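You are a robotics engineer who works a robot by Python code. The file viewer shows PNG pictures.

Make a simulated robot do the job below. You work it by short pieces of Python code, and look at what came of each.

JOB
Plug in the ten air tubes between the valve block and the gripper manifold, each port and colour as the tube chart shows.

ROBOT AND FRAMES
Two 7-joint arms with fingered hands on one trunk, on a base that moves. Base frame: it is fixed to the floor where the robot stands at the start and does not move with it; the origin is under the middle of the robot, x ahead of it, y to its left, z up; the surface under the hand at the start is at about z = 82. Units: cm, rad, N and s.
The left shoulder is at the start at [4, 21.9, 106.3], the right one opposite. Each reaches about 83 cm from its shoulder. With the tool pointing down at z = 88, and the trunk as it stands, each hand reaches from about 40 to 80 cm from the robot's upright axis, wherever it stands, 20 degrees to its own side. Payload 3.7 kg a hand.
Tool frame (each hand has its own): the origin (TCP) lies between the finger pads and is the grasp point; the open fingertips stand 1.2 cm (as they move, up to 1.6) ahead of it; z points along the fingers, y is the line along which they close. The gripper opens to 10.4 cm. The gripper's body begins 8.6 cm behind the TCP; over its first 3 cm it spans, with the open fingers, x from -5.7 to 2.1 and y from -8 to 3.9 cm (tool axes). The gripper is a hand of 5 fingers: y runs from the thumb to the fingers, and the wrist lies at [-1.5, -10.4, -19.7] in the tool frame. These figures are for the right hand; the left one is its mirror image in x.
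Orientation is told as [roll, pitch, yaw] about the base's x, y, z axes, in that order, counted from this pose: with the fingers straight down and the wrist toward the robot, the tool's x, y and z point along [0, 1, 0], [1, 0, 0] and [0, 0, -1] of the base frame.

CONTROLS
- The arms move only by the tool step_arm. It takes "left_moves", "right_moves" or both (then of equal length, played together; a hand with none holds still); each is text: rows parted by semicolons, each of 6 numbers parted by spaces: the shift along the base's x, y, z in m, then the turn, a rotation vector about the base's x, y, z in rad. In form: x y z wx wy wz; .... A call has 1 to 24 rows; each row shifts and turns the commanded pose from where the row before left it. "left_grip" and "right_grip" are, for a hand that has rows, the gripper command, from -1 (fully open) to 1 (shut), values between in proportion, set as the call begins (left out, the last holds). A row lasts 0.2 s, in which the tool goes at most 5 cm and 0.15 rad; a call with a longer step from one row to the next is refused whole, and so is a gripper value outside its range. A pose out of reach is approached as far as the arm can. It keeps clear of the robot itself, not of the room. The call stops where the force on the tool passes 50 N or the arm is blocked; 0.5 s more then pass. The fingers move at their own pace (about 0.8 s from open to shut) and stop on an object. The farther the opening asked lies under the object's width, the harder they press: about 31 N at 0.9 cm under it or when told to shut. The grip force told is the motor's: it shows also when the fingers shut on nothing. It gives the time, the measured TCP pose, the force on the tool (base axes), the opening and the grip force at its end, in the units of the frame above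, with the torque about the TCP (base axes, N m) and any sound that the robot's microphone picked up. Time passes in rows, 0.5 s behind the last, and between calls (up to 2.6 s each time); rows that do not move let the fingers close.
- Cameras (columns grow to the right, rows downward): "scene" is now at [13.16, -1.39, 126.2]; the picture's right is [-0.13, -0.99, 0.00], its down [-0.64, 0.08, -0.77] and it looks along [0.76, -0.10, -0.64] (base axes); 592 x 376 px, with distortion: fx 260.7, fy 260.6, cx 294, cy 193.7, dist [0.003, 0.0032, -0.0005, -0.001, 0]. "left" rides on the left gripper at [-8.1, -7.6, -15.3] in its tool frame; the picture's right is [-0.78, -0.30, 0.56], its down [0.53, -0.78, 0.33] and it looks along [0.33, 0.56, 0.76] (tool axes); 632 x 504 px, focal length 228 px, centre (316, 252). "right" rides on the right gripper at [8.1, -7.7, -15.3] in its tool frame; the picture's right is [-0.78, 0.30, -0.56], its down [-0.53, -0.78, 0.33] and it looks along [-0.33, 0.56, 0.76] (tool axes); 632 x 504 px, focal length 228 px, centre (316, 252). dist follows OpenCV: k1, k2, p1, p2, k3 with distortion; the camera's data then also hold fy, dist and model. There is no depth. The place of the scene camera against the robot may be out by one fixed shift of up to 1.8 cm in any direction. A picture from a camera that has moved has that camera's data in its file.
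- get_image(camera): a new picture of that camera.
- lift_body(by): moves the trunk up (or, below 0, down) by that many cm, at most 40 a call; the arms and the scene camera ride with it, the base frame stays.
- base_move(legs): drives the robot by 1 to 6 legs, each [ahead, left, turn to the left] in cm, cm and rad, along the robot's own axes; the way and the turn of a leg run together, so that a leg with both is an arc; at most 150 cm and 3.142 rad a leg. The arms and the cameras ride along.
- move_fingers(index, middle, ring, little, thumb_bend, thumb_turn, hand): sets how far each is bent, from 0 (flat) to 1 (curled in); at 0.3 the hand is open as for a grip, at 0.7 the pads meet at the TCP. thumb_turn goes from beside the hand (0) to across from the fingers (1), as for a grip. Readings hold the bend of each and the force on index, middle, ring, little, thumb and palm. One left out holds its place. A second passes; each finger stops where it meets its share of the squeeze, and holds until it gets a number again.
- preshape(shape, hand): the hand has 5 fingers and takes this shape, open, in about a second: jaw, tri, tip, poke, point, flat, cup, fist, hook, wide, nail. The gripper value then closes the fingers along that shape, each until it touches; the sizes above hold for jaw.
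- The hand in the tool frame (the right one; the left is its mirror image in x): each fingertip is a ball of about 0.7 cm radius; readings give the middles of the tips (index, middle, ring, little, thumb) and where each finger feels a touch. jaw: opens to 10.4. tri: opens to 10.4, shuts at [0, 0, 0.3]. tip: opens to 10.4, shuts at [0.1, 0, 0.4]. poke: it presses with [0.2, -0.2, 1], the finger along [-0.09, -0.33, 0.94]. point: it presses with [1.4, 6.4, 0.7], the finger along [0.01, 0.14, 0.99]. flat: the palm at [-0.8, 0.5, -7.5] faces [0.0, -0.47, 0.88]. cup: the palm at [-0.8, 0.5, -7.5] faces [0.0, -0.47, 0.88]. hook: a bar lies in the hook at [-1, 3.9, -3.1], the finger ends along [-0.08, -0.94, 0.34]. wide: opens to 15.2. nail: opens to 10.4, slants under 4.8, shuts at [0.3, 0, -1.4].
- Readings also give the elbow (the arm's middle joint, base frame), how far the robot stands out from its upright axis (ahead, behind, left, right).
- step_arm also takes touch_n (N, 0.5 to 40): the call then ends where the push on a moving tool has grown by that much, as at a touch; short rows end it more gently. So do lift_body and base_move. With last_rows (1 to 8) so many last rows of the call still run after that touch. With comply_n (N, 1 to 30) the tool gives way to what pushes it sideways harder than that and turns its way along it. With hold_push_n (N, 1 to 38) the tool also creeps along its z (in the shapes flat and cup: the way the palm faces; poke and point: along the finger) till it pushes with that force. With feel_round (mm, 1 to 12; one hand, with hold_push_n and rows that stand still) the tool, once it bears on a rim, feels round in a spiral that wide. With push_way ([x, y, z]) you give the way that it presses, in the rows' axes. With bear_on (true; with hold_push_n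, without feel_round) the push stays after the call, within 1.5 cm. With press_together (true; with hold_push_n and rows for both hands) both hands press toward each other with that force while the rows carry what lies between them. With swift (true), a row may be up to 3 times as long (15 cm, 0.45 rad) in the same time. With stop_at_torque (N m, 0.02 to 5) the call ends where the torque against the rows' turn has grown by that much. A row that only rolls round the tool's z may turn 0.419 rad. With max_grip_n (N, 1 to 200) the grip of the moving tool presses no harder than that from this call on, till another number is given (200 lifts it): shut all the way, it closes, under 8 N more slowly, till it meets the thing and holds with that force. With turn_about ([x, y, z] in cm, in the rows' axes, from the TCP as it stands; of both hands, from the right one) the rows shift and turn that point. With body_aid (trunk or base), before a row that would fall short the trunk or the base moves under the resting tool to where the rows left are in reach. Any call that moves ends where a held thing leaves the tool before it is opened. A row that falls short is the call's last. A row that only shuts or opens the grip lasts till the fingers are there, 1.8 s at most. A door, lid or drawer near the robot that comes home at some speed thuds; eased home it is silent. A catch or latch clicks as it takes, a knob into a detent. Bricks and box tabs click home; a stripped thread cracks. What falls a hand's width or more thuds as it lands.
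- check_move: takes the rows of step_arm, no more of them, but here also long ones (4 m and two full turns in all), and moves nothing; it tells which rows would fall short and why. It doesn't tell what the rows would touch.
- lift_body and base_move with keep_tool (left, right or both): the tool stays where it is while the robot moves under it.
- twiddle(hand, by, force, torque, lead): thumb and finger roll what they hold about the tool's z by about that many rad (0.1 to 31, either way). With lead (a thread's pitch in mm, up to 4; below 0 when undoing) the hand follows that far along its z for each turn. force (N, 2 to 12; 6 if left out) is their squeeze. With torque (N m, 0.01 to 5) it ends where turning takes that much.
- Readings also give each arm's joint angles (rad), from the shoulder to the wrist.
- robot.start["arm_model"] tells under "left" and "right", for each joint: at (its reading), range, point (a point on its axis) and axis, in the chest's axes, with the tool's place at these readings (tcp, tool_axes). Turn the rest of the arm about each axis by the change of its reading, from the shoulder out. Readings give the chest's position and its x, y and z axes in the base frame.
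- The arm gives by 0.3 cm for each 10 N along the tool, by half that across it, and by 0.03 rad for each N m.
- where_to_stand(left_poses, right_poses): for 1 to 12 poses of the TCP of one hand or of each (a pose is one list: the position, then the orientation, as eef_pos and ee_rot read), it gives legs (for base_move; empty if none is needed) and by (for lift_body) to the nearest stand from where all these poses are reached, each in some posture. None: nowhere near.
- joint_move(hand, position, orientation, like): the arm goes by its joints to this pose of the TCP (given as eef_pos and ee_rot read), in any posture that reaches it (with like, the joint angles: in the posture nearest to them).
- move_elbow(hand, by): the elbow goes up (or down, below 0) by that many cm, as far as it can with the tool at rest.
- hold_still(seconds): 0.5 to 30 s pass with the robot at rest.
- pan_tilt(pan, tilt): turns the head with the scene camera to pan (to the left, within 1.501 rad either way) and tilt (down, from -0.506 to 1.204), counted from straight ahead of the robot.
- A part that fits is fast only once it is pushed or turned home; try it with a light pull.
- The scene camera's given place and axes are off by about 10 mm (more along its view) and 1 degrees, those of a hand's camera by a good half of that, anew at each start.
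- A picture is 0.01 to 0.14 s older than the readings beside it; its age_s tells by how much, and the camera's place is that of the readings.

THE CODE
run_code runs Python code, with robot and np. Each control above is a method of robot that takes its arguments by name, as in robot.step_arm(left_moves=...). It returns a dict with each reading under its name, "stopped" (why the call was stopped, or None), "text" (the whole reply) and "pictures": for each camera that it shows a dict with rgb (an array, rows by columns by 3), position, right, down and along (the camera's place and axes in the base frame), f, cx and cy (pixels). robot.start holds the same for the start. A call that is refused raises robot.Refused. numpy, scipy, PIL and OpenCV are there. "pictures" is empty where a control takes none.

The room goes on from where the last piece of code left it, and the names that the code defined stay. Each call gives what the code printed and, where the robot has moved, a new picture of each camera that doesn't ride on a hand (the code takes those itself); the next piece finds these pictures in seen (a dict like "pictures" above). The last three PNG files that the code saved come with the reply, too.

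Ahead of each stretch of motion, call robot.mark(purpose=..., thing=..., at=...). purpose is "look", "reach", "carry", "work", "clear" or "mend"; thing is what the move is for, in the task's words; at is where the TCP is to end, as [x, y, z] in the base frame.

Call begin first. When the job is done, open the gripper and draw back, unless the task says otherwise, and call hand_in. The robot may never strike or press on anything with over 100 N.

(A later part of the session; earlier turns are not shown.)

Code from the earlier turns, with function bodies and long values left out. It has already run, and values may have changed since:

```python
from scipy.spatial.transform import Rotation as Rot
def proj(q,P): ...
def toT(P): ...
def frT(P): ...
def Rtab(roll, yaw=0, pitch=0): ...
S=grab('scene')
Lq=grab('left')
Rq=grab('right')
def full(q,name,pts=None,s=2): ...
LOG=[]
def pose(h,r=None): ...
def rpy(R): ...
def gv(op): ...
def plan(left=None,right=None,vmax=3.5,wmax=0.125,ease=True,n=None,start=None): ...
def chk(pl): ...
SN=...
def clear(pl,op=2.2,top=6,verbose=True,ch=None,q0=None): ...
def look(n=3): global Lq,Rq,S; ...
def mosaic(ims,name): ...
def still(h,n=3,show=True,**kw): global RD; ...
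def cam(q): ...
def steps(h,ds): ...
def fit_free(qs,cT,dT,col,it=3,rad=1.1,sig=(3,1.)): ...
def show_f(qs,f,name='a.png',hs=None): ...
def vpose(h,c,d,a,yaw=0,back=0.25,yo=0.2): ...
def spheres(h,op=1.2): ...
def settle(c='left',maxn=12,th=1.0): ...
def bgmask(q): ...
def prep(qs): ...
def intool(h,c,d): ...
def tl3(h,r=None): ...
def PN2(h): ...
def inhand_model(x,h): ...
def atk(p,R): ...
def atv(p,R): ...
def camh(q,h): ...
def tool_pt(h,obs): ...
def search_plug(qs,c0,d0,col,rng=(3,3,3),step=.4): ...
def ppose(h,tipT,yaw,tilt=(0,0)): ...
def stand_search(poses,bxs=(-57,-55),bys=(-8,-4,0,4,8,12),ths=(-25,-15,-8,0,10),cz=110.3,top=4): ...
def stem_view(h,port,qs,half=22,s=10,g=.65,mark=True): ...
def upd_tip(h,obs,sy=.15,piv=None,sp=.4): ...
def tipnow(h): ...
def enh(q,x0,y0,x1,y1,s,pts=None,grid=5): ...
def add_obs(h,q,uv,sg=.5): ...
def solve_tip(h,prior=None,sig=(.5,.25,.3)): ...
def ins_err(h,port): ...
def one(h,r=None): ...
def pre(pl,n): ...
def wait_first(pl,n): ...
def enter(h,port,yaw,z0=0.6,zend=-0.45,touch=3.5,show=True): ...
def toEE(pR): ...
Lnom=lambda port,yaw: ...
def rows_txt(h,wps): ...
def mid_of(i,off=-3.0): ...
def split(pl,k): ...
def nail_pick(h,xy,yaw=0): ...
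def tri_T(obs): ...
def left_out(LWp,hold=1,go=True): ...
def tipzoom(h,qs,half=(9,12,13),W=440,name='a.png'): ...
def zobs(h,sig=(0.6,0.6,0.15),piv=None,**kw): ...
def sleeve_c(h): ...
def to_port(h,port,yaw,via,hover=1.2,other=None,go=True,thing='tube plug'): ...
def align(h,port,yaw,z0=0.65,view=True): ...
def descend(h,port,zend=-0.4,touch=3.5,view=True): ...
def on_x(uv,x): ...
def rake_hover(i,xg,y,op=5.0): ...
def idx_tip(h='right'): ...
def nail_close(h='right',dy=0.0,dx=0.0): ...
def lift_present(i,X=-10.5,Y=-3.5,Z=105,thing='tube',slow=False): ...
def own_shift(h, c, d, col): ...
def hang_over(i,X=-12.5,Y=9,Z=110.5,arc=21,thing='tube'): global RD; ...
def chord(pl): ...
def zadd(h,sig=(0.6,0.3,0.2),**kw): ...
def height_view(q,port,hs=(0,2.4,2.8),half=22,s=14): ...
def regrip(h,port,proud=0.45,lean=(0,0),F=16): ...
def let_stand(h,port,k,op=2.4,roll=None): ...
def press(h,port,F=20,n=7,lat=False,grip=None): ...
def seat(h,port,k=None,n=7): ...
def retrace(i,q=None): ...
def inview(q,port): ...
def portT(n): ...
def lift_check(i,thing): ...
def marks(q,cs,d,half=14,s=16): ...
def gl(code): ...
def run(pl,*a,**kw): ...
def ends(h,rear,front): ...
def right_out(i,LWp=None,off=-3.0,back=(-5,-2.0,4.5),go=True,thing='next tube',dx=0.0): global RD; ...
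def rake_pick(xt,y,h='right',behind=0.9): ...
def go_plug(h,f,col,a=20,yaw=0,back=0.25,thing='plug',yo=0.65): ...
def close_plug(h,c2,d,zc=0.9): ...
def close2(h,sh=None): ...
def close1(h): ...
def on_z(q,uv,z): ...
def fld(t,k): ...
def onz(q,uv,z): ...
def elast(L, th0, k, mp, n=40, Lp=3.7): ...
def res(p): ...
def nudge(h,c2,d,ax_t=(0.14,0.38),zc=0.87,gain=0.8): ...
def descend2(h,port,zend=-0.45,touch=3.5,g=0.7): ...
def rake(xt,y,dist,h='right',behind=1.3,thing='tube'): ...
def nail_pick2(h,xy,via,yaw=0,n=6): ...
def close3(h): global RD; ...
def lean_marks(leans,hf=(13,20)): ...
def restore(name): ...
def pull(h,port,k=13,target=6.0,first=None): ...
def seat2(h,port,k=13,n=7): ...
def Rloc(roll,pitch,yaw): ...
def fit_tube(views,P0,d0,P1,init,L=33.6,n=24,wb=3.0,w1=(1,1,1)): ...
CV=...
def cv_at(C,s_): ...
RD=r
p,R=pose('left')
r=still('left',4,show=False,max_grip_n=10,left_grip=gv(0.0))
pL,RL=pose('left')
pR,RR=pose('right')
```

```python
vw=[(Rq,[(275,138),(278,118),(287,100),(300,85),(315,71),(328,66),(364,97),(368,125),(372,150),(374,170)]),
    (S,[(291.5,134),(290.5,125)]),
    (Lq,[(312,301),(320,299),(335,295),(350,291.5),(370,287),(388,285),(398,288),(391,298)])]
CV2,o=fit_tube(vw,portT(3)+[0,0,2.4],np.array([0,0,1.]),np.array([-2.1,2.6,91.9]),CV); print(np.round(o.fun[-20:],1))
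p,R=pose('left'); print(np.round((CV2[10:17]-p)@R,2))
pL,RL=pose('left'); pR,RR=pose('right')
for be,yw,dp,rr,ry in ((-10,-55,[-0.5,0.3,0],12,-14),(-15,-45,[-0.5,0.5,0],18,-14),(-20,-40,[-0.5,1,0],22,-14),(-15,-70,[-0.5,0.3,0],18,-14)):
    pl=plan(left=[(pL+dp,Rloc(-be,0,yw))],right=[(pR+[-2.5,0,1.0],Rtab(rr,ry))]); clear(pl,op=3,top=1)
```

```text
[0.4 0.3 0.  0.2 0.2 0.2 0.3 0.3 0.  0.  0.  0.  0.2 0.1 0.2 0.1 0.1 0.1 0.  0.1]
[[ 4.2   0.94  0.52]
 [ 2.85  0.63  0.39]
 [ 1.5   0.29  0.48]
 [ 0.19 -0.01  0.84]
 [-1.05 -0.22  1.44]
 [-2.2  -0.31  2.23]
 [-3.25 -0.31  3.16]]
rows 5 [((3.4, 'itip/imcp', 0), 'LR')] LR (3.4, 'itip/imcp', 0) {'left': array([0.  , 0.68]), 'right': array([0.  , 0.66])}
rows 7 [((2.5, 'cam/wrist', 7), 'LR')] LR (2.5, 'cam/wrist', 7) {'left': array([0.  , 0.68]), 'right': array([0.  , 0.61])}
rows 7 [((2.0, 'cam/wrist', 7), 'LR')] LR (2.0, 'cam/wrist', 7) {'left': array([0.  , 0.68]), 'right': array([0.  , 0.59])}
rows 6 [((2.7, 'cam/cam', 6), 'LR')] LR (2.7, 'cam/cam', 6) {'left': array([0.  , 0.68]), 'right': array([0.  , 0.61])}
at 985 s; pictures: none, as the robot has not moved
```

```python
pL,RL=pose('left'); pR,RR=pose('right')
pl=plan(left=[(pL+[-0.5,0.3,-0.3],Rloc(10,0,-54))],right=[(pR+[-2.3,-0.3,0.8],Rtab(14,-14))]); clear(pl,op=3,top=2); chk(pl)
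robot.mark(purpose='mend',thing='unhook the slipped plug of the blue tube',at=list(frT(pR+[-2.3,-0.3,0.8])))
r=run(pl,show=False); print(tl3('left')); print(tl3('right'))
if r['left_fingertips'][4][1]<-0.8:
    try:
        r=robot.move_fingers(index=0.5,middle=1.0,thumb_bend=0.42,hand='right'); RD=r; LOG.append(r['text'])
    except Exception as e: print(e)
    print(r['stopped'],r['right_bend']); print(tl3('left')); print(tl3('right'))
look(3); prep([S,Lq,Rq]); mosaic([enh(Lq,300,230,470,400,4),enh(Rq,240,190,410,360,4)],'a.png'); enh(S,270,80,390,220,6).save('b.png')
```

```text
rows 5 [((3.4, 'itip/imcp', 0), 'LR'), ((4.1, 'mdip', 0), ('r', 'mports'))] LR (3.4, 'itip/imcp', 0) {'left': array([0.  , 0.68]), 'right': array([0.  , 0.65])}
t986.9 gf 10.2 ff [0.0, 0.0, 0.1, 0.1, 0.0, 0.1] tips [[-1.03, 0.19, 0.3], [0.93, 0.52, 0.56], [0.0, -1.26, 0.34]] touch []
t986.9 gf 12.2 ff [0.0, 9.6, 0.0, 0.1, 0.0, 0.0] tips [[0.93, -0.07, 0.3], [-0.78, -0.24, 0.16], [0.17, -0.14, 0.09]] touch [[-0.44, 0.33, 0.12]]
None [0.66, 0.71, 1.0, 1.0, 0.34, 1.0]
t988.1 gf 10.2 ff [0.0, 0.0, 0.0, 0.0, 0.0, 0.1] tips [[-1.03, 0.19, 0.3], [0.93, 0.52, 0.56], [0.03, -1.11, 0.37]] touch []
t988.1 gf 1.9 ff [1.6, 2.0, 0.0, 0.0, 0.1, 0.0] tips [[0.99, 0.81, 0.47], [-0.85, 0.46, 0.41], [-0.51, -4.04, 0.34]] touch [[0.62, 1.29, -0.18], [-0.61, 1.59, -0.26]]
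at 989 s; pictures: scene, a.png, b.png
```

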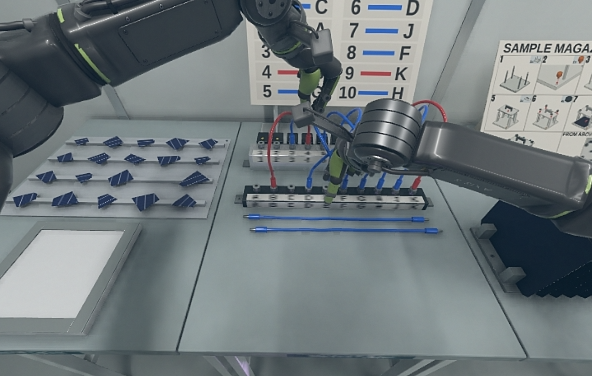

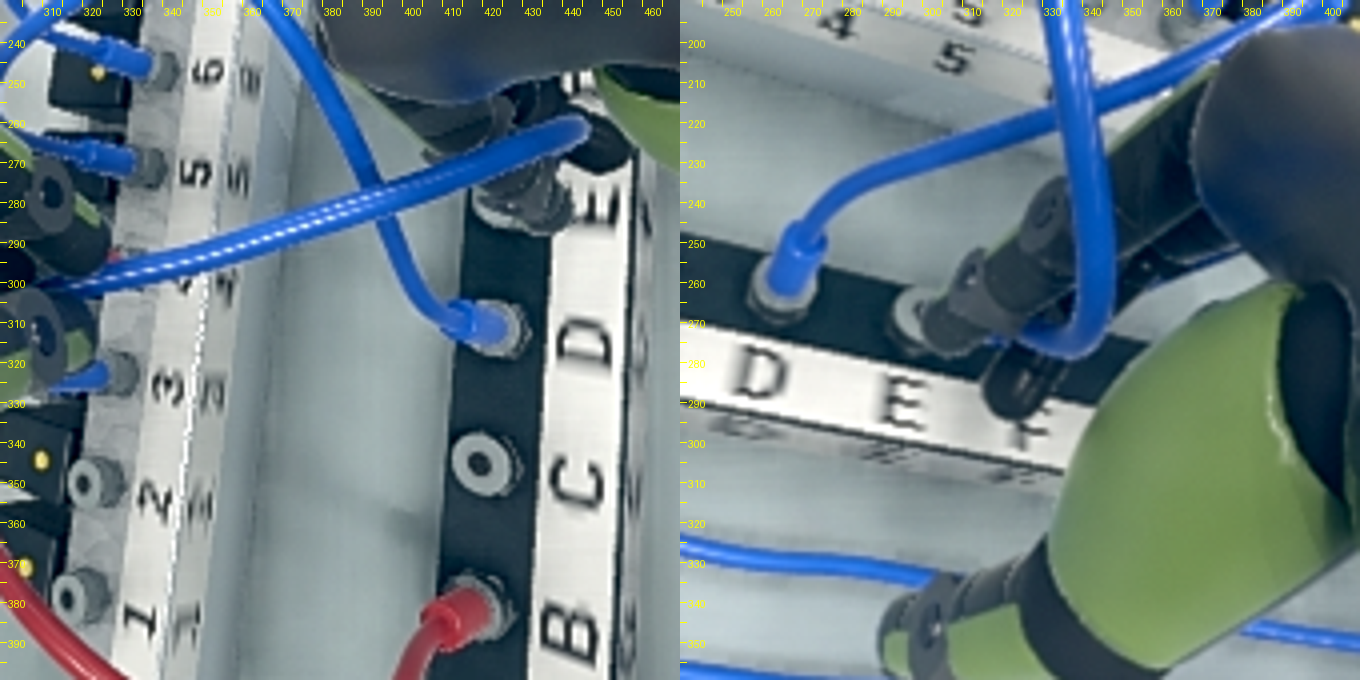

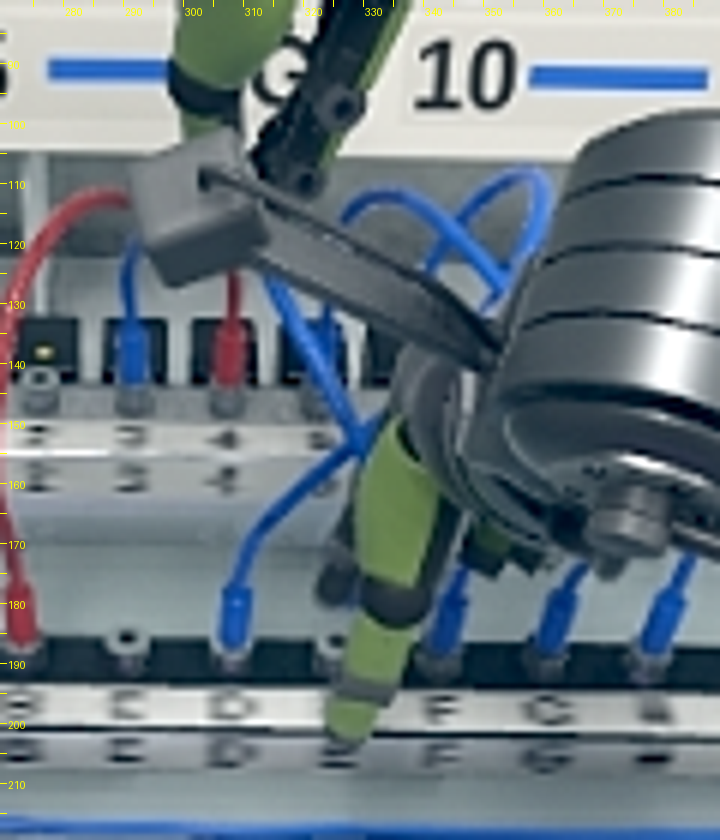

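```python
r=robot.move_fingers(middle=1.0,index=0.5,hand='right'); RD=r; LOG.append(r['text'])
print(r['stopped'],r['right_bend']); print(tl3('left')); print(tl3('right'))
look(3); prep([S,Lq,Rq]); mosaic([enh(Lq,350,210,520,380,4),enh(Rq,240,190,410,360,4)],'a.png'); enh(S,270,80,390,220,6).save('b.png')
```

```text
None [0.51, 0.72, 1.0, 1.0, 0.44, 1.0]
t989.9 gf 9.8 ff [0.0, 0.1, 0.1, 0.0, 0.1, 0.0] tips [[-1.03, 0.19, 0.3], [0.93, 0.52, 0.56], [0.03, -1.11, 0.37]] touch []
t989.9 gf 0.1 ff [0.1, 0.0, 0.1, 0.1, 0.0, 0.0] tips [[0.57, 2.4, 0.81], [-0.98, 0.2, 0.14], [-0.6, -4.41, 0.3]] touch []
at 991 s; pictures: scene, a.png, b.png
```

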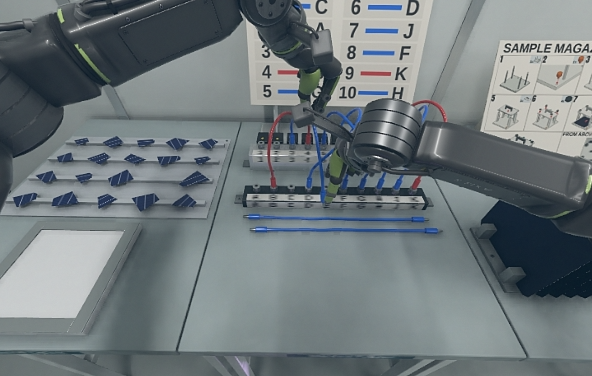

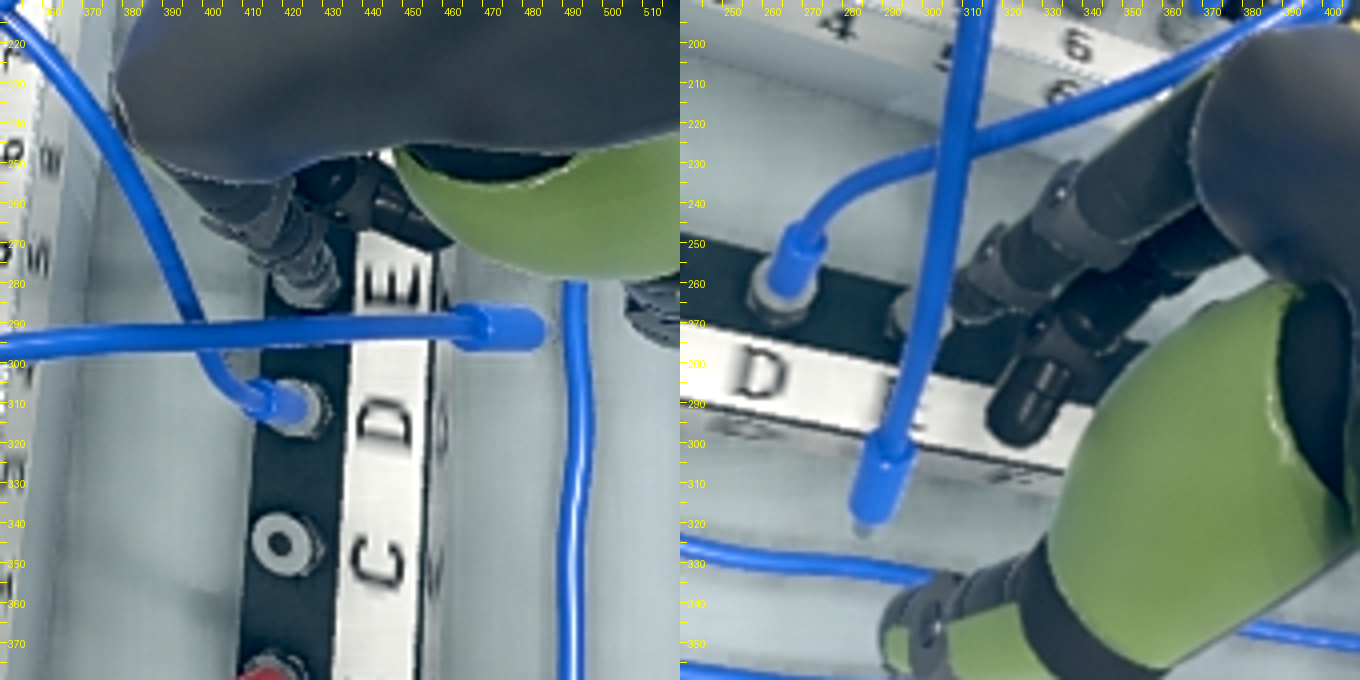

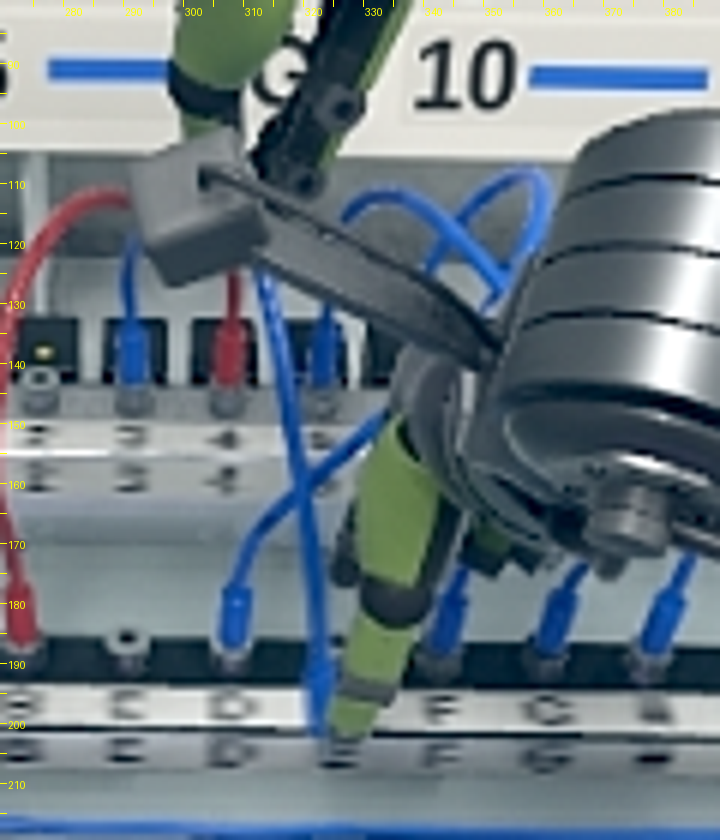

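```python
c0=tri_T([(Rq,(287,311)),(Lq,(472,291)),(S,(322,195))]); print(c0)
c0=c0 if np.shape(c0)==(3,) else c0[0]
if c0[0]>30: c0=toT(c0)
f=fit_free([S,Lq,Rq],c0,[-0.45,-0.2,-0.87],'b'); print(f); show_f([S,Lq,Rq],f,'a.png')
pR,RR=pose('right'); print(pR,rpy(RR),intool('right',f[0],f[1]))
for yaw in (-15,-30,-45,-60):
    gp=vpose('right',f[0],f[1],19,yaw=yaw,back=0.55,yo=0.45)
    pl=plan(right=[gp]); print(yaw,gp[0],rpy(gp[1])); clear(pl,op=3.8,top=2)
```

```text
(array([62.69,  9.54, 88.93]), [3.216024288577187, 3.031693560157234, 0.4629511349215175])
(array([-5.67,  3.31, 88.95]), array([-0.42, -0.1 , -0.9 ]), 0.06364430886611659)
[-4.83  2.25 91.98] [ 14.09   0.11 -14.06] centre [ 0.07 -1.07  3.15] dir [-0.41 -0.39  0.82]; axis at z=.35: [1.47 0.23], -3.39 from centre; a=26.7
-15 [-5.72  3.44 89.93] [  4.95  21.95 -20.35]
rows 5 [((0.3, 'cam/wrist', 4), 'LR'), ((3.2, 'itip', 5), ('r', 'mports'))] LR (0.3, 'cam/wrist', 4) {'left': array([0.  , 0.78]), 'right': array([0.  , 0.63])}
-30 [-5.7   3.56 89.91] [ -0.38  17.49 -36.03]
rows 6 [((-1.5, 'cam/wrist', 5), 'LR'), ((3.5, 'itip', 6), ('r', 'mports'))] LR (-1.5, 'cam/wrist', 5) {'left': array([0.  , 0.78]), 'right': array([0.  , 0.53])}
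-45 [-5.65  3.67 89.88] [ -4.01  12.18 -50.12]
rows 8 [((-1.6, 'cam/wrist', 6), 'LR'), ((3.8, 'itip', 8), ('r', 'man'))] LR (-1.6, 'cam/wrist', 6) {'left': array([0.  , 0.78]), 'right': array([0.  , 0.44])}
-60 [-5.59  3.75 89.84] [ -6.11   6.47 -63.02]
rows 9 [((-2.4, 'cam/fa1', 9), 'LR'), ((4.1, 'itip', 9), ('r', 'man'))] LR (-2.4, 'cam/fa1', 9) {'left': array([0.  , 0.78]), 'right': array([0.  , 0.34])}
at 991 s; pictures: a.png
```

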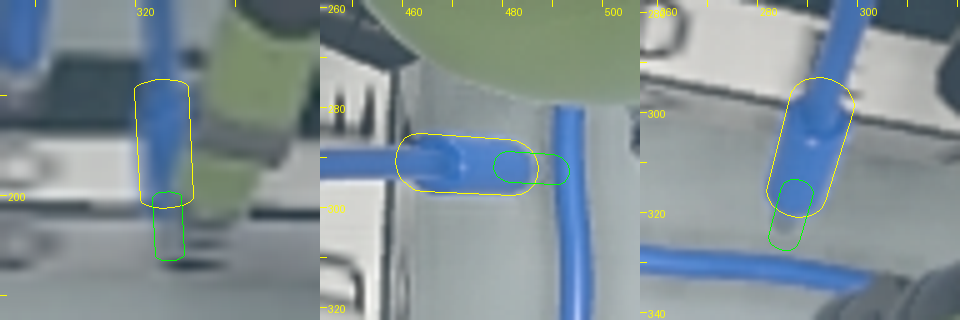

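```python
pL,RL=pose('left'); pin=pL+RL@np.array([0,-0.3,0.4])
c,d=f[0],f[1]
for tw in (0,12,20):
    R2=RL@Rot.from_euler('x',tw,degrees=True).as_matrix()
    for yaw in (-10,-20):
        for mix in (0,0.35):
            dd=d*(1-mix)+mix*np.array([0,-0.1,-1]); dd/=np.linalg.norm(dd)
            gp=vpose('right',c,dd,20,yaw=yaw,back=0.55,yo=0.45)
            pl=plan(left=[(pin-R2@np.array([0,-0.3,0.4]),R2)],right=[gp]); b,q=clear(pl,op=3.8,verbose=False)
            print(tw,yaw,mix,np.round(R2[:,2],2),np.round(rpy(gp[1])),b['LR'])
```

```text
0 -10 0 [ 0.14  0.1  -0.98] [  8.  23. -15.] (1.1, 'tmp/cam', 5)
0 -10 0.35 [ 0.14  0.1  -0.98] [ 11.  15. -12.] (2.0, 'cam/wrist', 4)
0 -20 0 [ 0.14  0.1  -0.98] [  4.  21. -26.] (-0.3, 'cam/wrist', 5)
0 -20 0.35 [ 0.14  0.1  -0.98] [  8.  13. -23.] (0.6, 'cam/wrist', 4)
12 -10 0 [ 0.02  0.27 -0.96] [  8.  23. -15.] (0.3, 'cam/wrist', 5)
12 -10 0.35 [ 0.02  0.27 -0.96] [ 11.  15. -12.] (1.5, 'cam/wrist', 4)
12 -20 0 [ 0.02  0.27 -0.96] [  4.  21. -26.] (-0.6, 'cam/wrist', 5)
12 -20 0.35 [ 0.02  0.27 -0.96] [  8.  13. -23.] (1.2, 'cam/wrist', 4)
20 -10 0 [-0.07  0.37 -0.93] [  8.  23. -15.] (0.1, 'cam/wrist', 5)
20 -10 0.35 [-0.07  0.37 -0.93] [ 11.  15. -12.] (1.8, 'cam/wrist', 4)
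20 -20 0 [-0.07  0.37 -0.93] [  4.  21. -26.] (-0.0, 'cam/wrist', 4)
20 -20 0.35 [-0.07  0.37 -0.93] [  8.  13. -23.] (2.0, 'cam/wrist', 3)
at 991 s; pictures: none, as the robot has not moved
```

```python
for tw,dy in ((-12,0),(-22,0),(0,-15),(-12,-12)):
    R2=Rot.from_euler('z',dy,degrees=True).as_matrix()@RL@Rot.from_euler('x',tw,degrees=True).as_matrix()
    for yaw in (-10,-20):
        for mix in (0.3,):
            dd=d*(1-mix)+mix*np.array([0,-0.1,-1]); dd/=np.linalg.norm(dd)
            gp=vpose('right',c,dd,20,yaw=yaw,back=0.55,yo=0.45)
            pl=plan(left=[(pin-R2@np.array([0,-0.3,0.4]),R2)],right=[gp]); b,q=clear(pl,op=3.8,verbose=False)
            print(tw,dy,yaw,mix,np.round(R2[:,2],2),np.round(rpy(gp[1])),b['LR'])
print(SN); print(np.round(spheres('left',1),1)[-8:])
```

```text
-12 0 -10 0.3 [ 0.26 -0.07 -0.96] [ 10.  16. -13.] (2.5, 'tb2/cam', 4)
-12 0 -20 0.3 [ 0.26 -0.07 -0.96] [  8.  14. -23.] (1.1, 'cam/wrist', 4)
-22 0 -10 0.3 [ 0.35 -0.21 -0.91] [ 10.  16. -13.] (1.5, 'tb2/cam', 5)
-22 0 -20 0.3 [ 0.35 -0.21 -0.91] [  8.  14. -23.] (0.9, 'tb2/cam', 5)
0 -15 -10 0.3 [ 0.16  0.06 -0.98] [ 10.  16. -13.] (3.6, 'cam/cam', 1)
0 -15 -20 0.3 [ 0.16  0.06 -0.98] [  8.  14. -23.] (2.9, 'cam/wrist', 4)
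-12 -12 -10 0.3 [ 0.24 -0.12 -0.96] [ 10.  16. -13.] (3.1, 'tb2/cam', 4)
-12 -12 -20 0.3 [ 0.24 -0.12 -0.96] [  8.  14. -23.] (2.6, 'tb2/cam', 4)
['itip', 'idip', 'ipip', 'iprox', 'imcp', 'ttip', 'tip2', 'tmp', 'tb1', 'tb2', 'mdip', 'mpip', 'rdip', 'rpip', 'ldip', 'lpip', 'rmcp', 'lmcp', 'palm', 'palm2', 'base', 'flange', 'wrist', 'cam', 'fa1', 'fa2', 'fa3', 'elbow']
[[  3.    2.6  -8.    1.2]
 [  4.6   2.   -8.5   1.2]
 [ -0.    0.  -11.    2.4]
 [  3.3   0.  -11.    2.5]
 [  1.5  -4.  -13.    3.5]
 [  1.5  -7.  -15.2   4.2]
 [  1.5 -10.4 -19.7   5. ]
 [ -8.4  -8.  -15.8   2.2]]
at 991 s; pictures: none, as the robot has not moved
```

```python
for d0 in ([-0.28,-0.08,-0.96],[-0.15,-0.08,-0.98]):
    f2=fit_free([S,Lq,Rq],f[0]+[0,0.15,0.2],d0,'b',it=4); print(f2)
    if d0[0]==-0.28: fa=f2
show_f([S,Lq,Rq],fa,'a.png')
mosaic([enh(S,310,180,336,210,15),enh(Lq,455,275,495,305,15),enh(Rq,272,290,302,328,12)],'b.png')
```

```text
(array([-5.67,  3.31, 88.95]), array([-0.42, -0.1 , -0.9 ]), 0.06363123922478986)
(array([-5.67,  3.31, 88.95]), array([-0.42, -0.1 , -0.9 ]), 0.06320377439625607)
at 991 s; pictures: a.png, b.png
```

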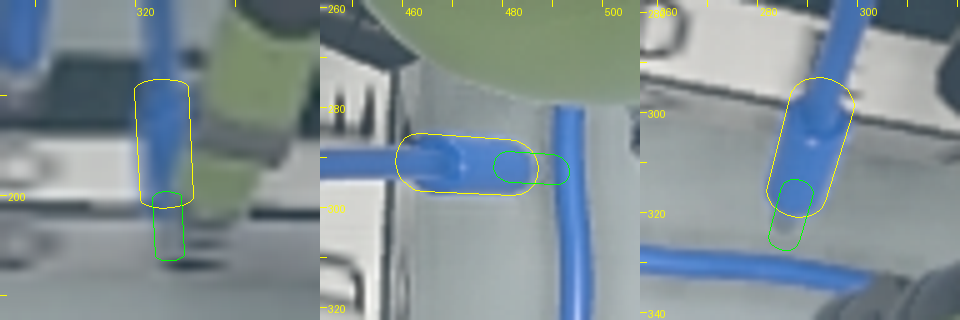

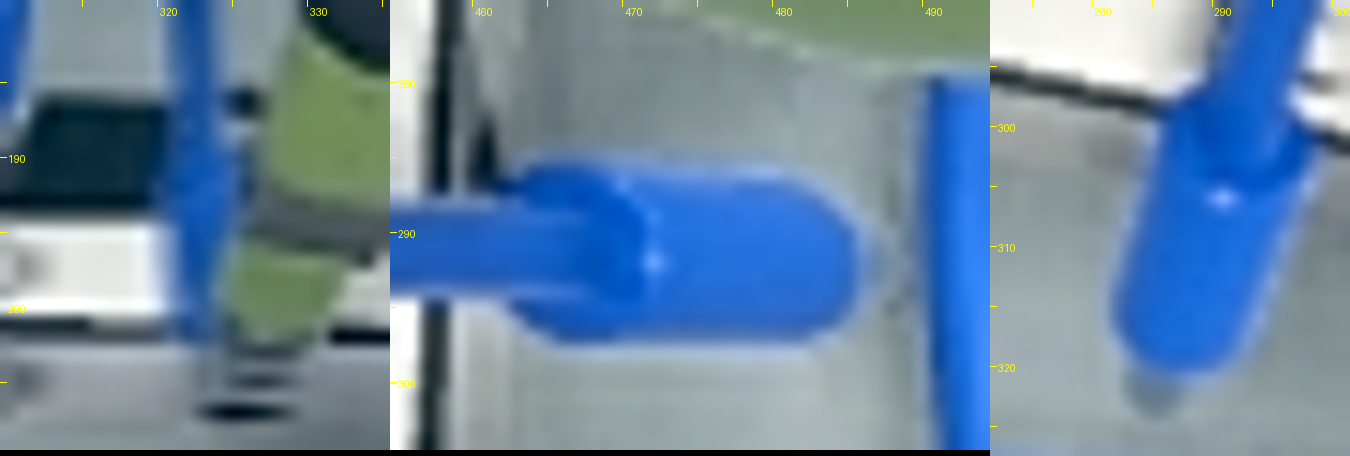

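```python
A=tri_T([(Rq,(292.3,301)),(Lq,(466.5,291.3)),(S,(322.7,190.8))]); B=tri_T([(Rq,(286.8,315.5)),(Lq,(480.5,291.8)),(S,(323,200.5))]); C_=tri_T([(Rq,(285,321.3)),(Lq,(486.5,292)),(S,(323.2,204.5))])
for x in (A,B,C_): print(toT(x[0]),np.round(x[1],1))
a_,b_=toT(A[0]),toT(B[0]); print((a_+b_)/2,(b_-a_)/np.linalg.norm(b_-a_),np.linalg.norm(b_-a_))
```

```text
[-5.34  3.41 89.8 ] [0.3 0.3 0. ]
[-6.09  3.21 87.67] [0.5 0.4 0.1]
[-6.44  3.11 86.81] [0.6 0.5 0.1]
[-5.71  3.31 88.74] [-0.33 -0.09 -0.94] 2.2684727993163114
at 991 s; pictures: none, as the robot has not moved
```

```python
c=np.array([-5.71,3.31,88.74]); d=np.array([-0.33,-0.09,-0.94]); d/=np.linalg.norm(d)
dd=d*0.85+0.15*np.array([0,-0.1,-1]); dd/=np.linalg.norm(dd)
gp=vpose('right',c,dd,19,yaw=-11,back=0.55,yo=0.45); gp=(gp[0]+0.08*gp[1][:,0],gp[1])
pl=plan(right=[gp],n=4); print(gp[0],rpy(gp[1])); o=clear(pl,op=3.8,top=3); chk(pl)
assert o[0]['LR'][0]>1.0
robot.mark(purpose='reach',thing='hanging plug of the blue tube',at=list(frT(gp[0])))
r=run(wait_first(pl,1),hold=1,show=False,right_grip=gv(3.8)); one('right',r); print(tl3('right')); print(tl3('left'))
settle('right'); look(3); prep([S,Lq,Rq])
c2=own_shift('right',c,d,'b'); print(intool('right',c2,d))
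mosaic([marks(S,[c,c2],d,14,16),marks(Rq,[c,c2],d,20,11),marks(Lq,[c,c2],d,16,14)],'a.png')
```

```text
[-5.88  3.46 89.73] [ 10.11  14.87 -13.3 ]
rows 4 [((1.8, 'cam/wrist', 4), 'LR'), ((3.3, 'itip', 4), ('r', 'mports')), ((3.5, 'itip', 4), ('r', 'man'))] LR (1.8, 'cam/wrist', 4) {'left': array([0.  , 0.78]), 'right': array([0.  , 0.63])}
t992.6 right p [-5.89  3.53 89.85] F [-0.9, -0.6, 0.0] mean None ff [0.0, 0.0, 0.0, 0.1, 0.0, 0.0] stop  {}
t992.6 gf 0.0 ff [0.0, 0.0, 0.0, 0.1, 0.0, 0.0] tips [[0.92, 2.66, 0.42], [-0.83, 2.6, 0.43], [0.0, -2.7, 0.3]] touch []
t992.6 gf 9.6 ff [0.0, 0.0, 0.1, 0.1, 0.0, 0.0] tips [[-1.03, 0.19, 0.3], [0.93, 0.52, 0.56], [0.03, -1.11, 0.37]] touch []
own cam shift px -1.4 -0.6 score 0.98 tool [0.12 0.   0.04]
centre [-0.22  0.5   1.01] dir [-0.34 -0.05  0.94]; axis at z=.35: [0.01 0.54], -0.70 from centre; a=19.8
at 993 s; pictures: scene, a.png
```

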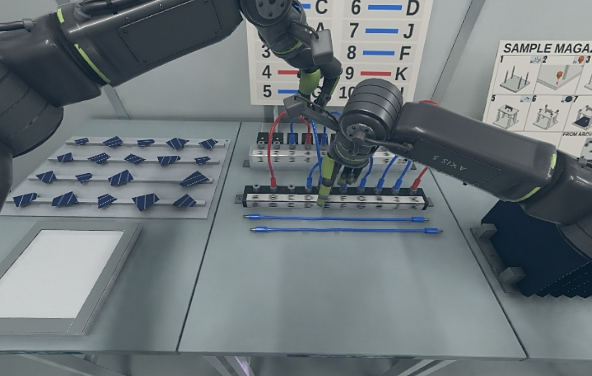

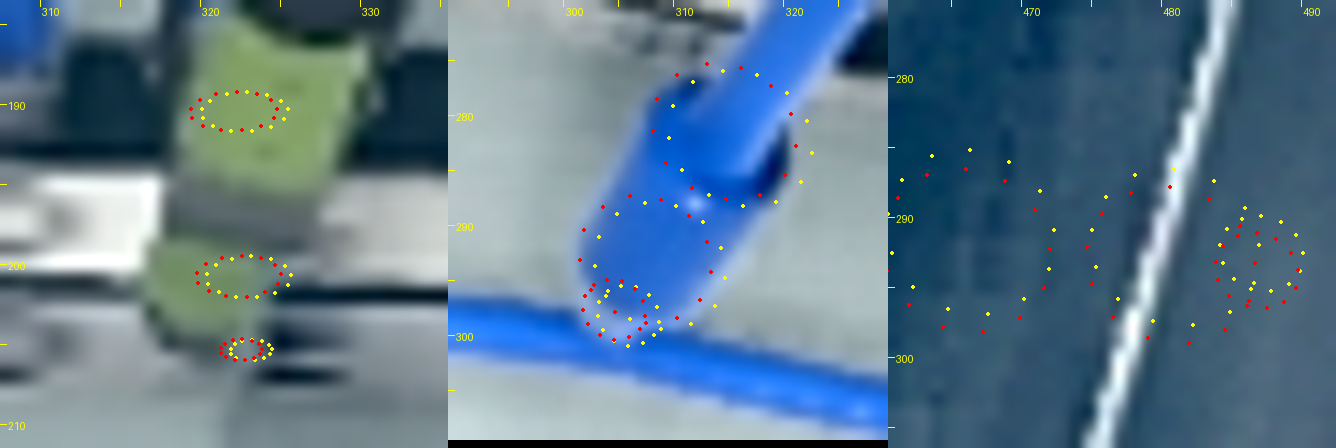

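```python
nudge('right',c2,d,ax_t=(0.12,0.38),zc=0.85)
close1('right'); print(tl3('left'))
```

```text
shift [0.08 0.15 0.16]
centre [-0.17  0.31  0.87] dir [-0.34 -0.05  0.94]; axis at z=.35: [0.02 0.33], -0.56 from centre; a=19.8
t995.6 gf 8.3 ff [2.9, 6.1, 0.0, 0.0, 6.3, 0.1] tips [[0.74, 0.17, 0.31], [-0.89, 1.15, 0.4], [0.07, -0.85, 0.16]] touch [[0.42, 0.02, -0.06], [-0.72, 0.58, 0.35], [-0.12, -0.23, 0.29]]
sleeve at [-0.14  0.31  0.19]
scene x0,y0 311 197 s 24 offX 0 pred [320.  206.4] -> picture [228. 237.]
left x0,y0 476 286 s 15 offX 432 pred [489.6 299.7] -> picture [644. 212.]
right x0,y0 277 279 s 10 offX 852 pred [299.1 301. ] -> picture [1078.  225.]
t995.6 gf 9.3 ff [0.0, 0.0, 0.1, 0.0, 0.0, 0.0] tips [[-1.03, 0.19, 0.3], [0.93, 0.52, 0.56], [0.03, -1.11, 0.37]] touch []
at 999 s; pictures: scene, a.png
```

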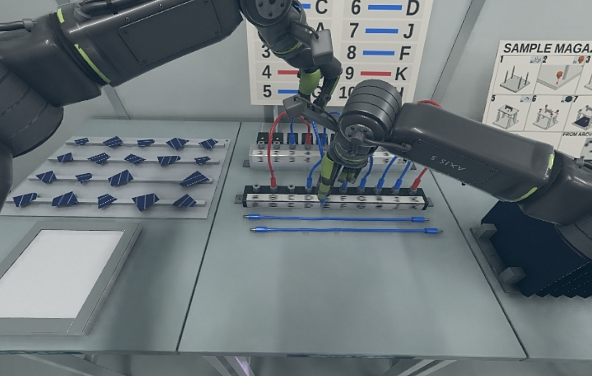

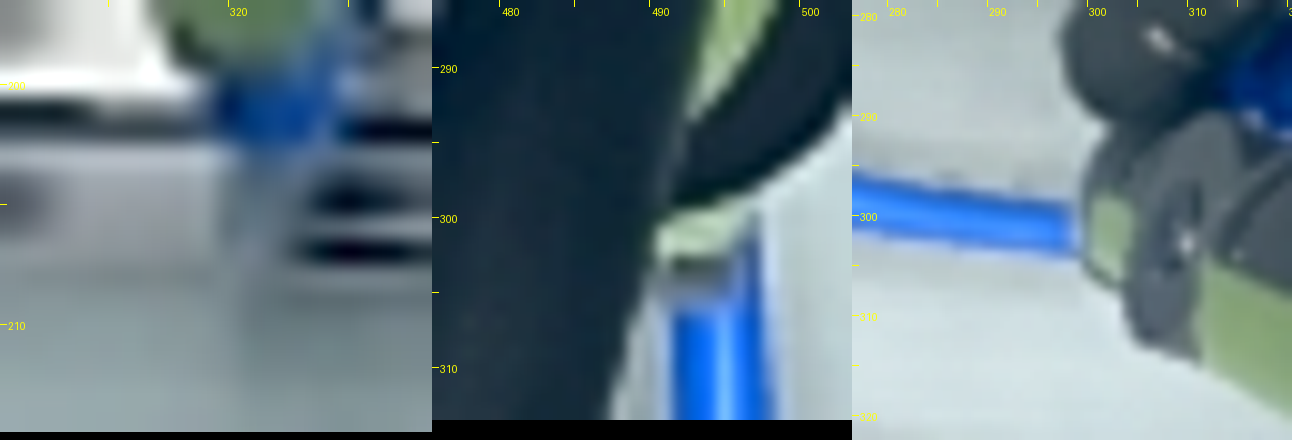

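```python
import re,ast
last=None
for l in LOG:
    try:
        g=lambda k:re.search(k+r': (.*)',l).group(1)
        ff=ast.literal_eval(g('right_finger forces')); tp=ast.literal_eval(g('right_fingertips')); t=float(g('time_s'))
    except Exception: continue
    if ff[4]>3 and ff[0]+ff[1]>3 and 'right_shape: tri' in l and t>330:
        key=np.array([tp[0][1],tp[1][1],tp[4][1]])
        if last is None or np.abs(key-last[0]).max()>0.25 or t-last[1]>15:
            print(t,[ff[0],ff[1],ff[4]],tp[0],tp[1],tp[4],g('right_contact_force'),'snap' if 'snap' in l else '')
            last=(key,t)
        else: last=(last[0],t)
```

```text
332.3 [5.6, 2.3, 5.9] [0.92, 1.28, 0.36] [-0.92, 0.22, 0.16] [-0.02, -0.6, 0.15] [-0.3, -0.2, -0.1] 
343.2 [8.9, 13.7, 10.4] [0.85, 0.28, 0.36] [-0.85, 0.88, 0.43] [-0.01, -0.78, 0.23] [0.3, -2.7, 0.8] 
382.0 [5.5, 1.9, 5.9] [0.95, 0.87, 0.44] [-0.98, -0.09, 0.12] [-0.01, -0.81, 0.21] [0.1, -0.6, -0.3] 
386.5 [7.4, 5.2, 9.6] [0.96, 0.7, 0.43] [-0.91, 0.46, 0.25] [0.06, -1.01, 0.32] [0.4, -0.8, -0.1] 
388.4 [9.2, 6.2, 9.4] [1.01, 0.81, 0.52] [-0.85, 0.1, 0.24] [0.02, -0.93, 0.2] [-0.4, 0.5, -0.8] 
420.4 [9.9, 8.3, 12.2] [1.01, 0.81, 0.52] [-0.88, -0.2, 0.01] [0.01, -0.71, 0.18] [-4.3, -0.4, 11.5] snap
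474.1 [6.9, 1.1, 6.7] [0.98, 0.87, 0.37] [-1.08, -0.01, 0.13] [-0.11, -0.9, 0.23] [-0.5, 1.1, 0.6] 
491.7 [6.8, 9.3, 9.3] [0.82, 0.66, 0.4] [-0.79, 0.91, 0.48] [0.13, -0.83, 0.16] [0.6, -1.0, -0.7] 
556.5 [5.8, 7.1, 9.4] [0.95, 0.85, 0.38] [-0.87, 0.58, 0.41] [0.18, -1.01, 0.33] [0.0, -0.4, -0.2] 
748.0 [6.4, 4.9, 9.3] [0.92, 0.35, 0.36] [-0.91, 0.23, 0.28] [0.09, -1.3, 0.19] [0.8, 0.8, -0.7] 
850.7 [5.8, 5.5, 7.3] [0.86, 0.93, 0.4] [-0.89, 0.71, 0.24] [-0.01, -0.91, 0.17] [0.8, -0.5, 0.2] 
852.6 [9.9, 10.7, 12.1] [0.86, 0.93, 0.4] [-1.01, 0.26, 0.05] [-0.11, -0.63, 0.15] [-1.1, -3.4, 12.0] snap
855.0 [11.7, 11.3, 9.9] [0.97, 0.9, 0.45] [-1.01, 0.0, 0.07] [-0.11, -0.63, 0.15] [-2.1, -1.0, -0.6] 
862.5 [5.3, 12.2, 14.7] [1.0, 0.12, 0.31] [-0.99, -0.24, -0.04] [0.07, -0.5, 0.12] [-6.4, -1.5, 14.3] snap
911.1 [3.0, 4.0, 6.5] [0.85, 0.49, 0.38] [-0.86, 0.69, 0.41] [0.01, -1.07, 0.2] [-0.1, 0.2, 0.8] 
995.6 [2.9, 6.1, 6.3] [0.74, 0.17, 0.31] [-0.89, 1.15, 0.4] [0.07, -0.85, 0.16] [0.4, -0.2, 0.4]
at 999 s; pictures: none, as the robot has not moved
```

```python
r=robot.hold_still(seconds=0.5); RD=r; LOG.append(r['text']); print(tl3('right')); print(tl3('left')); print(sleeve_c('right'))
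```

```text
t1002.5 gf 8.2 ff [2.6, 6.0, 0.0, 0.0, 6.8, 0.0] tips [[0.74, 0.17, 0.31], [-0.89, 1.15, 0.4], [0.01, -0.8, 0.19]] touch [[0.34, 0.11, -0.06], [-0.68, 0.68, 0.41], [-0.09, -0.31, 0.13]]
t1002.5 gf 10.4 ff [0.0, 0.1, 0.1, 0.0, 0.1, 0.0] tips [[-1.03, 0.19, 0.3], [0.93, 0.52, 0.56], [0.03, -1.11, 0.37]] touch []
[-0.23  0.26  0.16]
at 1003 s; pictures: scene
```

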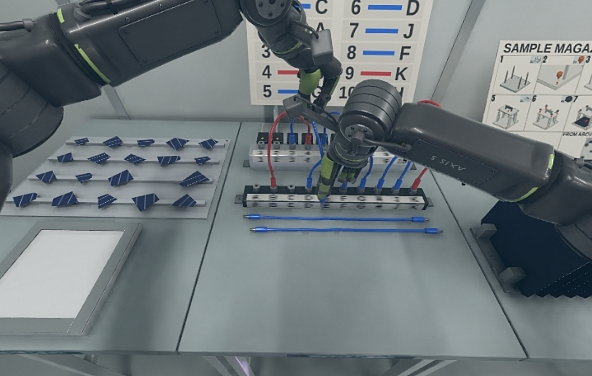

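```python
p,R=pose('right')
robot.mark(purpose='mend',thing='centre the grip on the blue tube plug',at=list(frT(p-0.3*R[:,0])))
r=run(wait_first(steps('right',[-0.16*R[:,0]]*2),1),hold=1,show=False,right_grip=gv(2.6)); one('right',r); print(tl3('right'))
look(3); prep([S,Lq,Rq]); c3=own_shift('right',c2,d,'b'); intool('right',c3,d)
marks(Rq,[c2,c3],d,20,11).save('b.png')
```

```text
t1005.2 right p [-5.82  3.14 89.63] F [-0.8, 0.4, 0.1] mean None ff [0.1, 0.0, 0.0, 0.0, 0.0, 0.0] stop  {}
t1005.2 gf 0.0 ff [0.1, 0.0, 0.0, 0.0, 0.0, 0.0] tips [[0.8, 2.05, 0.31], [-0.95, 1.98, 0.38], [0.06, -2.1, 0.33]] touch []
own cam shift px -0.6 -1.0 score 1.03 tool [0.07 0.07 0.03]
at 1005 s; pictures: scene, b.png
```

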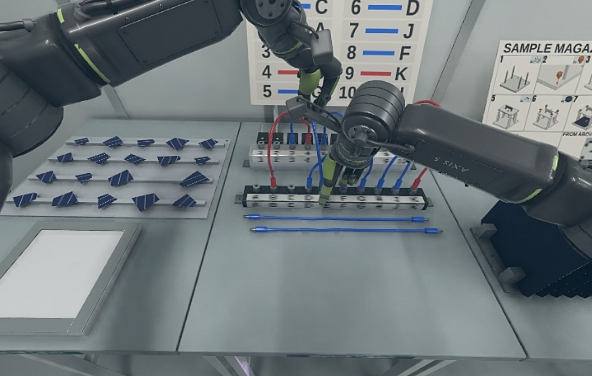

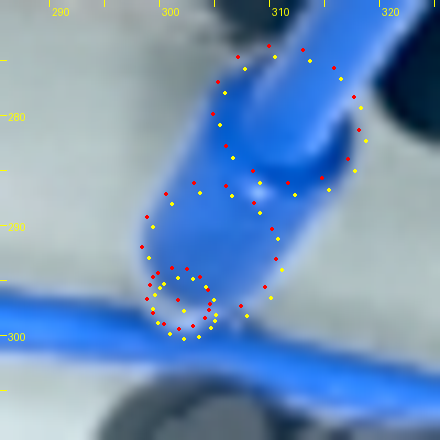

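```python
print(intool('right',c2,d)); close1('right'); print(tl3('left'))
```

```text
centre [0.16 0.3  0.91] dir [-0.34 -0.05  0.94]; axis at z=.35: [0.36 0.33], -0.59 from centre; a=19.8
t1007.1 gf 11.8 ff [8.3, 0.0, 0.1, 0.0, 10.4, 0.0] tips [[0.99, 1.14, 0.46], [-1.05, 0.24, 0.19], [-0.15, -0.73, 0.36]] touch [[0.75, 0.89, 0.5], [0.01, -0.2, 0.36]]
sleeve at [0.  0.3 0.4]
scene x0,y0 312 198 s 24 offX 0 pred [321.4 206.8] -> picture [238. 223.]
left x0,y0 477 283 s 15 offX 432 pred [490.6 296.7] -> picture [644. 213.]
right x0,y0 277 278 s 10 offX 852 pred [299.  300.2] -> picture [1077.  227.]
t1007.1 gf 9.9 ff [0.1, 0.0, 0.0, 0.0, 0.1, 0.0] tips [[-1.03, 0.19, 0.3], [0.93, 0.52, 0.56], [0.03, -1.11, 0.37]] touch []
at 1007 s; pictures: scene, a.png
```

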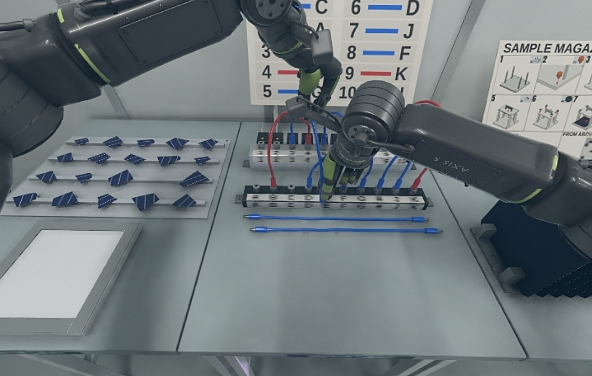

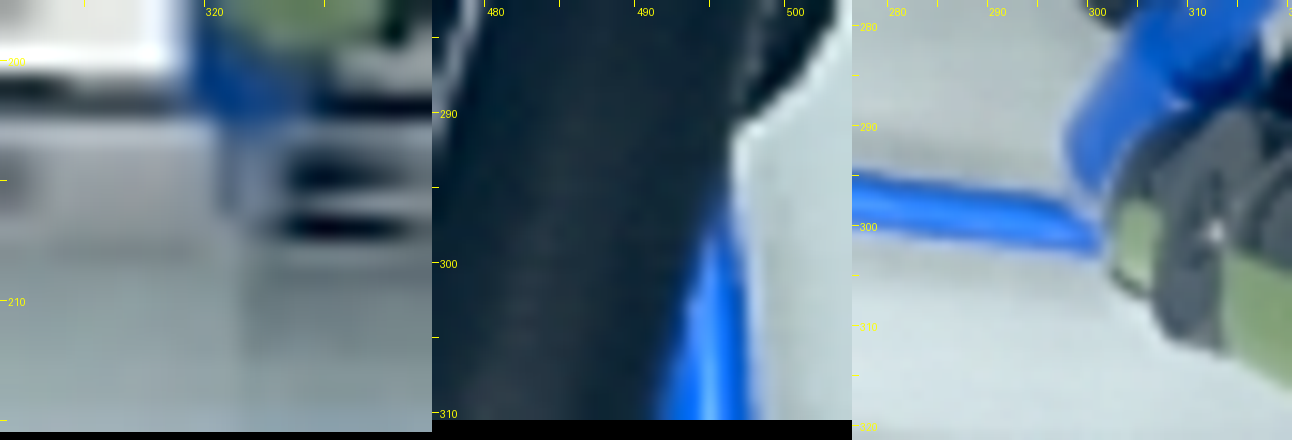

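```python
r=robot.hold_still(seconds=0.5); RD=r; LOG.append(r['text']); print(tl3('right')); print(sleeve_c('right'))
look(5); prep([S,Lq,Rq]); tipzoom('right',[S,Rq],half=(9,14,14))
```

```text
t1007.6 gf 12.0 ff [8.8, 0.0, 0.1, 0.0, 10.9, 0.1] tips [[0.99, 1.14, 0.46], [-1.05, 0.24, 0.19], [-0.18, -0.51, 0.29]] touch [[0.69, 0.78, 0.33], [-0.02, -0.18, 0.24]]
[0.  0.3 0.4]
scene x0,y0 312 198 s 24 offX 0 pred [321.5 206.8] -> picture [239. 222.]
right x0,y0 285 286 s 15 offX 432 pred [299.  300.2] -> picture [650. 220.]
at 1008 s; pictures: scene, a.png
```

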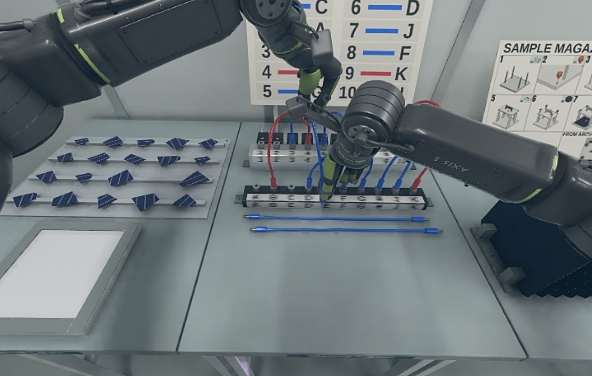

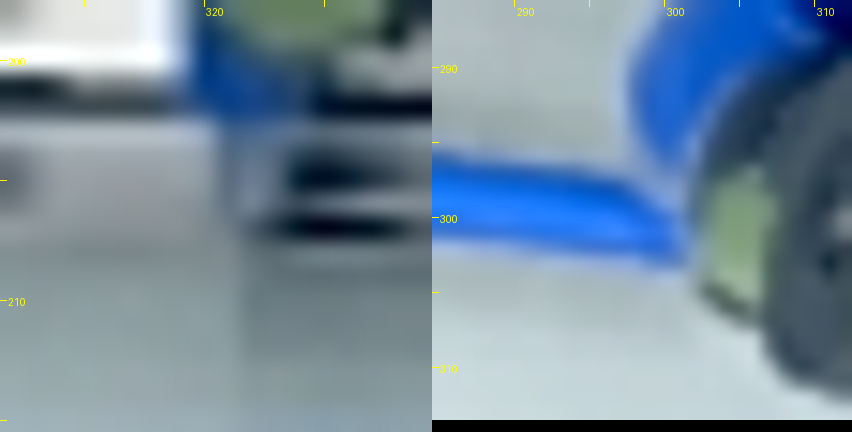

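```python
p,R=pose('right')
r=run(wait_first(steps('right',[0.17*R[:,0]]),1),show=False,right_grip=gv(2.0)); print(tl3('right')); print(intool('right',c2,d))
close1('right')
r=robot.hold_still(seconds=0.5); RD=r; LOG.append(r['text']); print(tl3('right')); print(sleeve_c('right')); print(tl3('left'))
```

```text
t1009.4 gf 0.0 ff [0.0, 0.0, 0.0, 0.0, 0.0, 0.0] tips [[0.84, 1.69, 0.37], [-0.84, 1.68, 0.34], [-0.03, -1.89, 0.37]] touch []
centre [0.06 0.43 0.97] dir [-0.34 -0.05  0.94]; axis at z=.35: [0.29 0.46], -0.66 from centre; a=19.8
t1011.2 gf 8.1 ff [5.4, 2.6, 0.1, 0.0, 6.1, 0.0] tips [[0.98, 0.8, 0.5], [-0.89, 0.52, 0.32], [-0.03, -1.06, 0.13]] touch [[0.56, 0.53, 0.37], [-0.38, 0.16, 0.94], [0.18, -0.57, 0.35]]
sleeve at [0.19 0.04 0.55]
scene x0,y0 312 198 s 24 offX 0 pred [321.1 206.7] -> picture [229. 221.]
left x0,y0 477 284 s 15 offX 432 pred [491.4 297.6] -> picture [656. 212.]
right x0,y0 278 279 s 10 offX 852 pred [299.9 301.4] -> picture [1076.  229.]
t1011.8 gf 8.6 ff [5.6, 2.2, 0.1, 0.1, 6.4, 0.1] tips [[0.9, 0.82, 0.41], [-0.89, 0.52, 0.32], [-0.03, -1.06, 0.13]] touch [[0.62, 0.38, 0.28], [-0.46, 0.07, 0.79], [0.06, -0.56, 0.34]]
[0.13 0.02 0.47]
t1011.8 gf 9.9 ff [0.0, 0.0, 0.1, 0.0, 0.0, 0.0] tips [[-1.03, 0.19, 0.3], [0.93, 0.52, 0.56], [0.03, -1.11, 0.37]] touch []
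at 1012 s; pictures: scene, a.png
```

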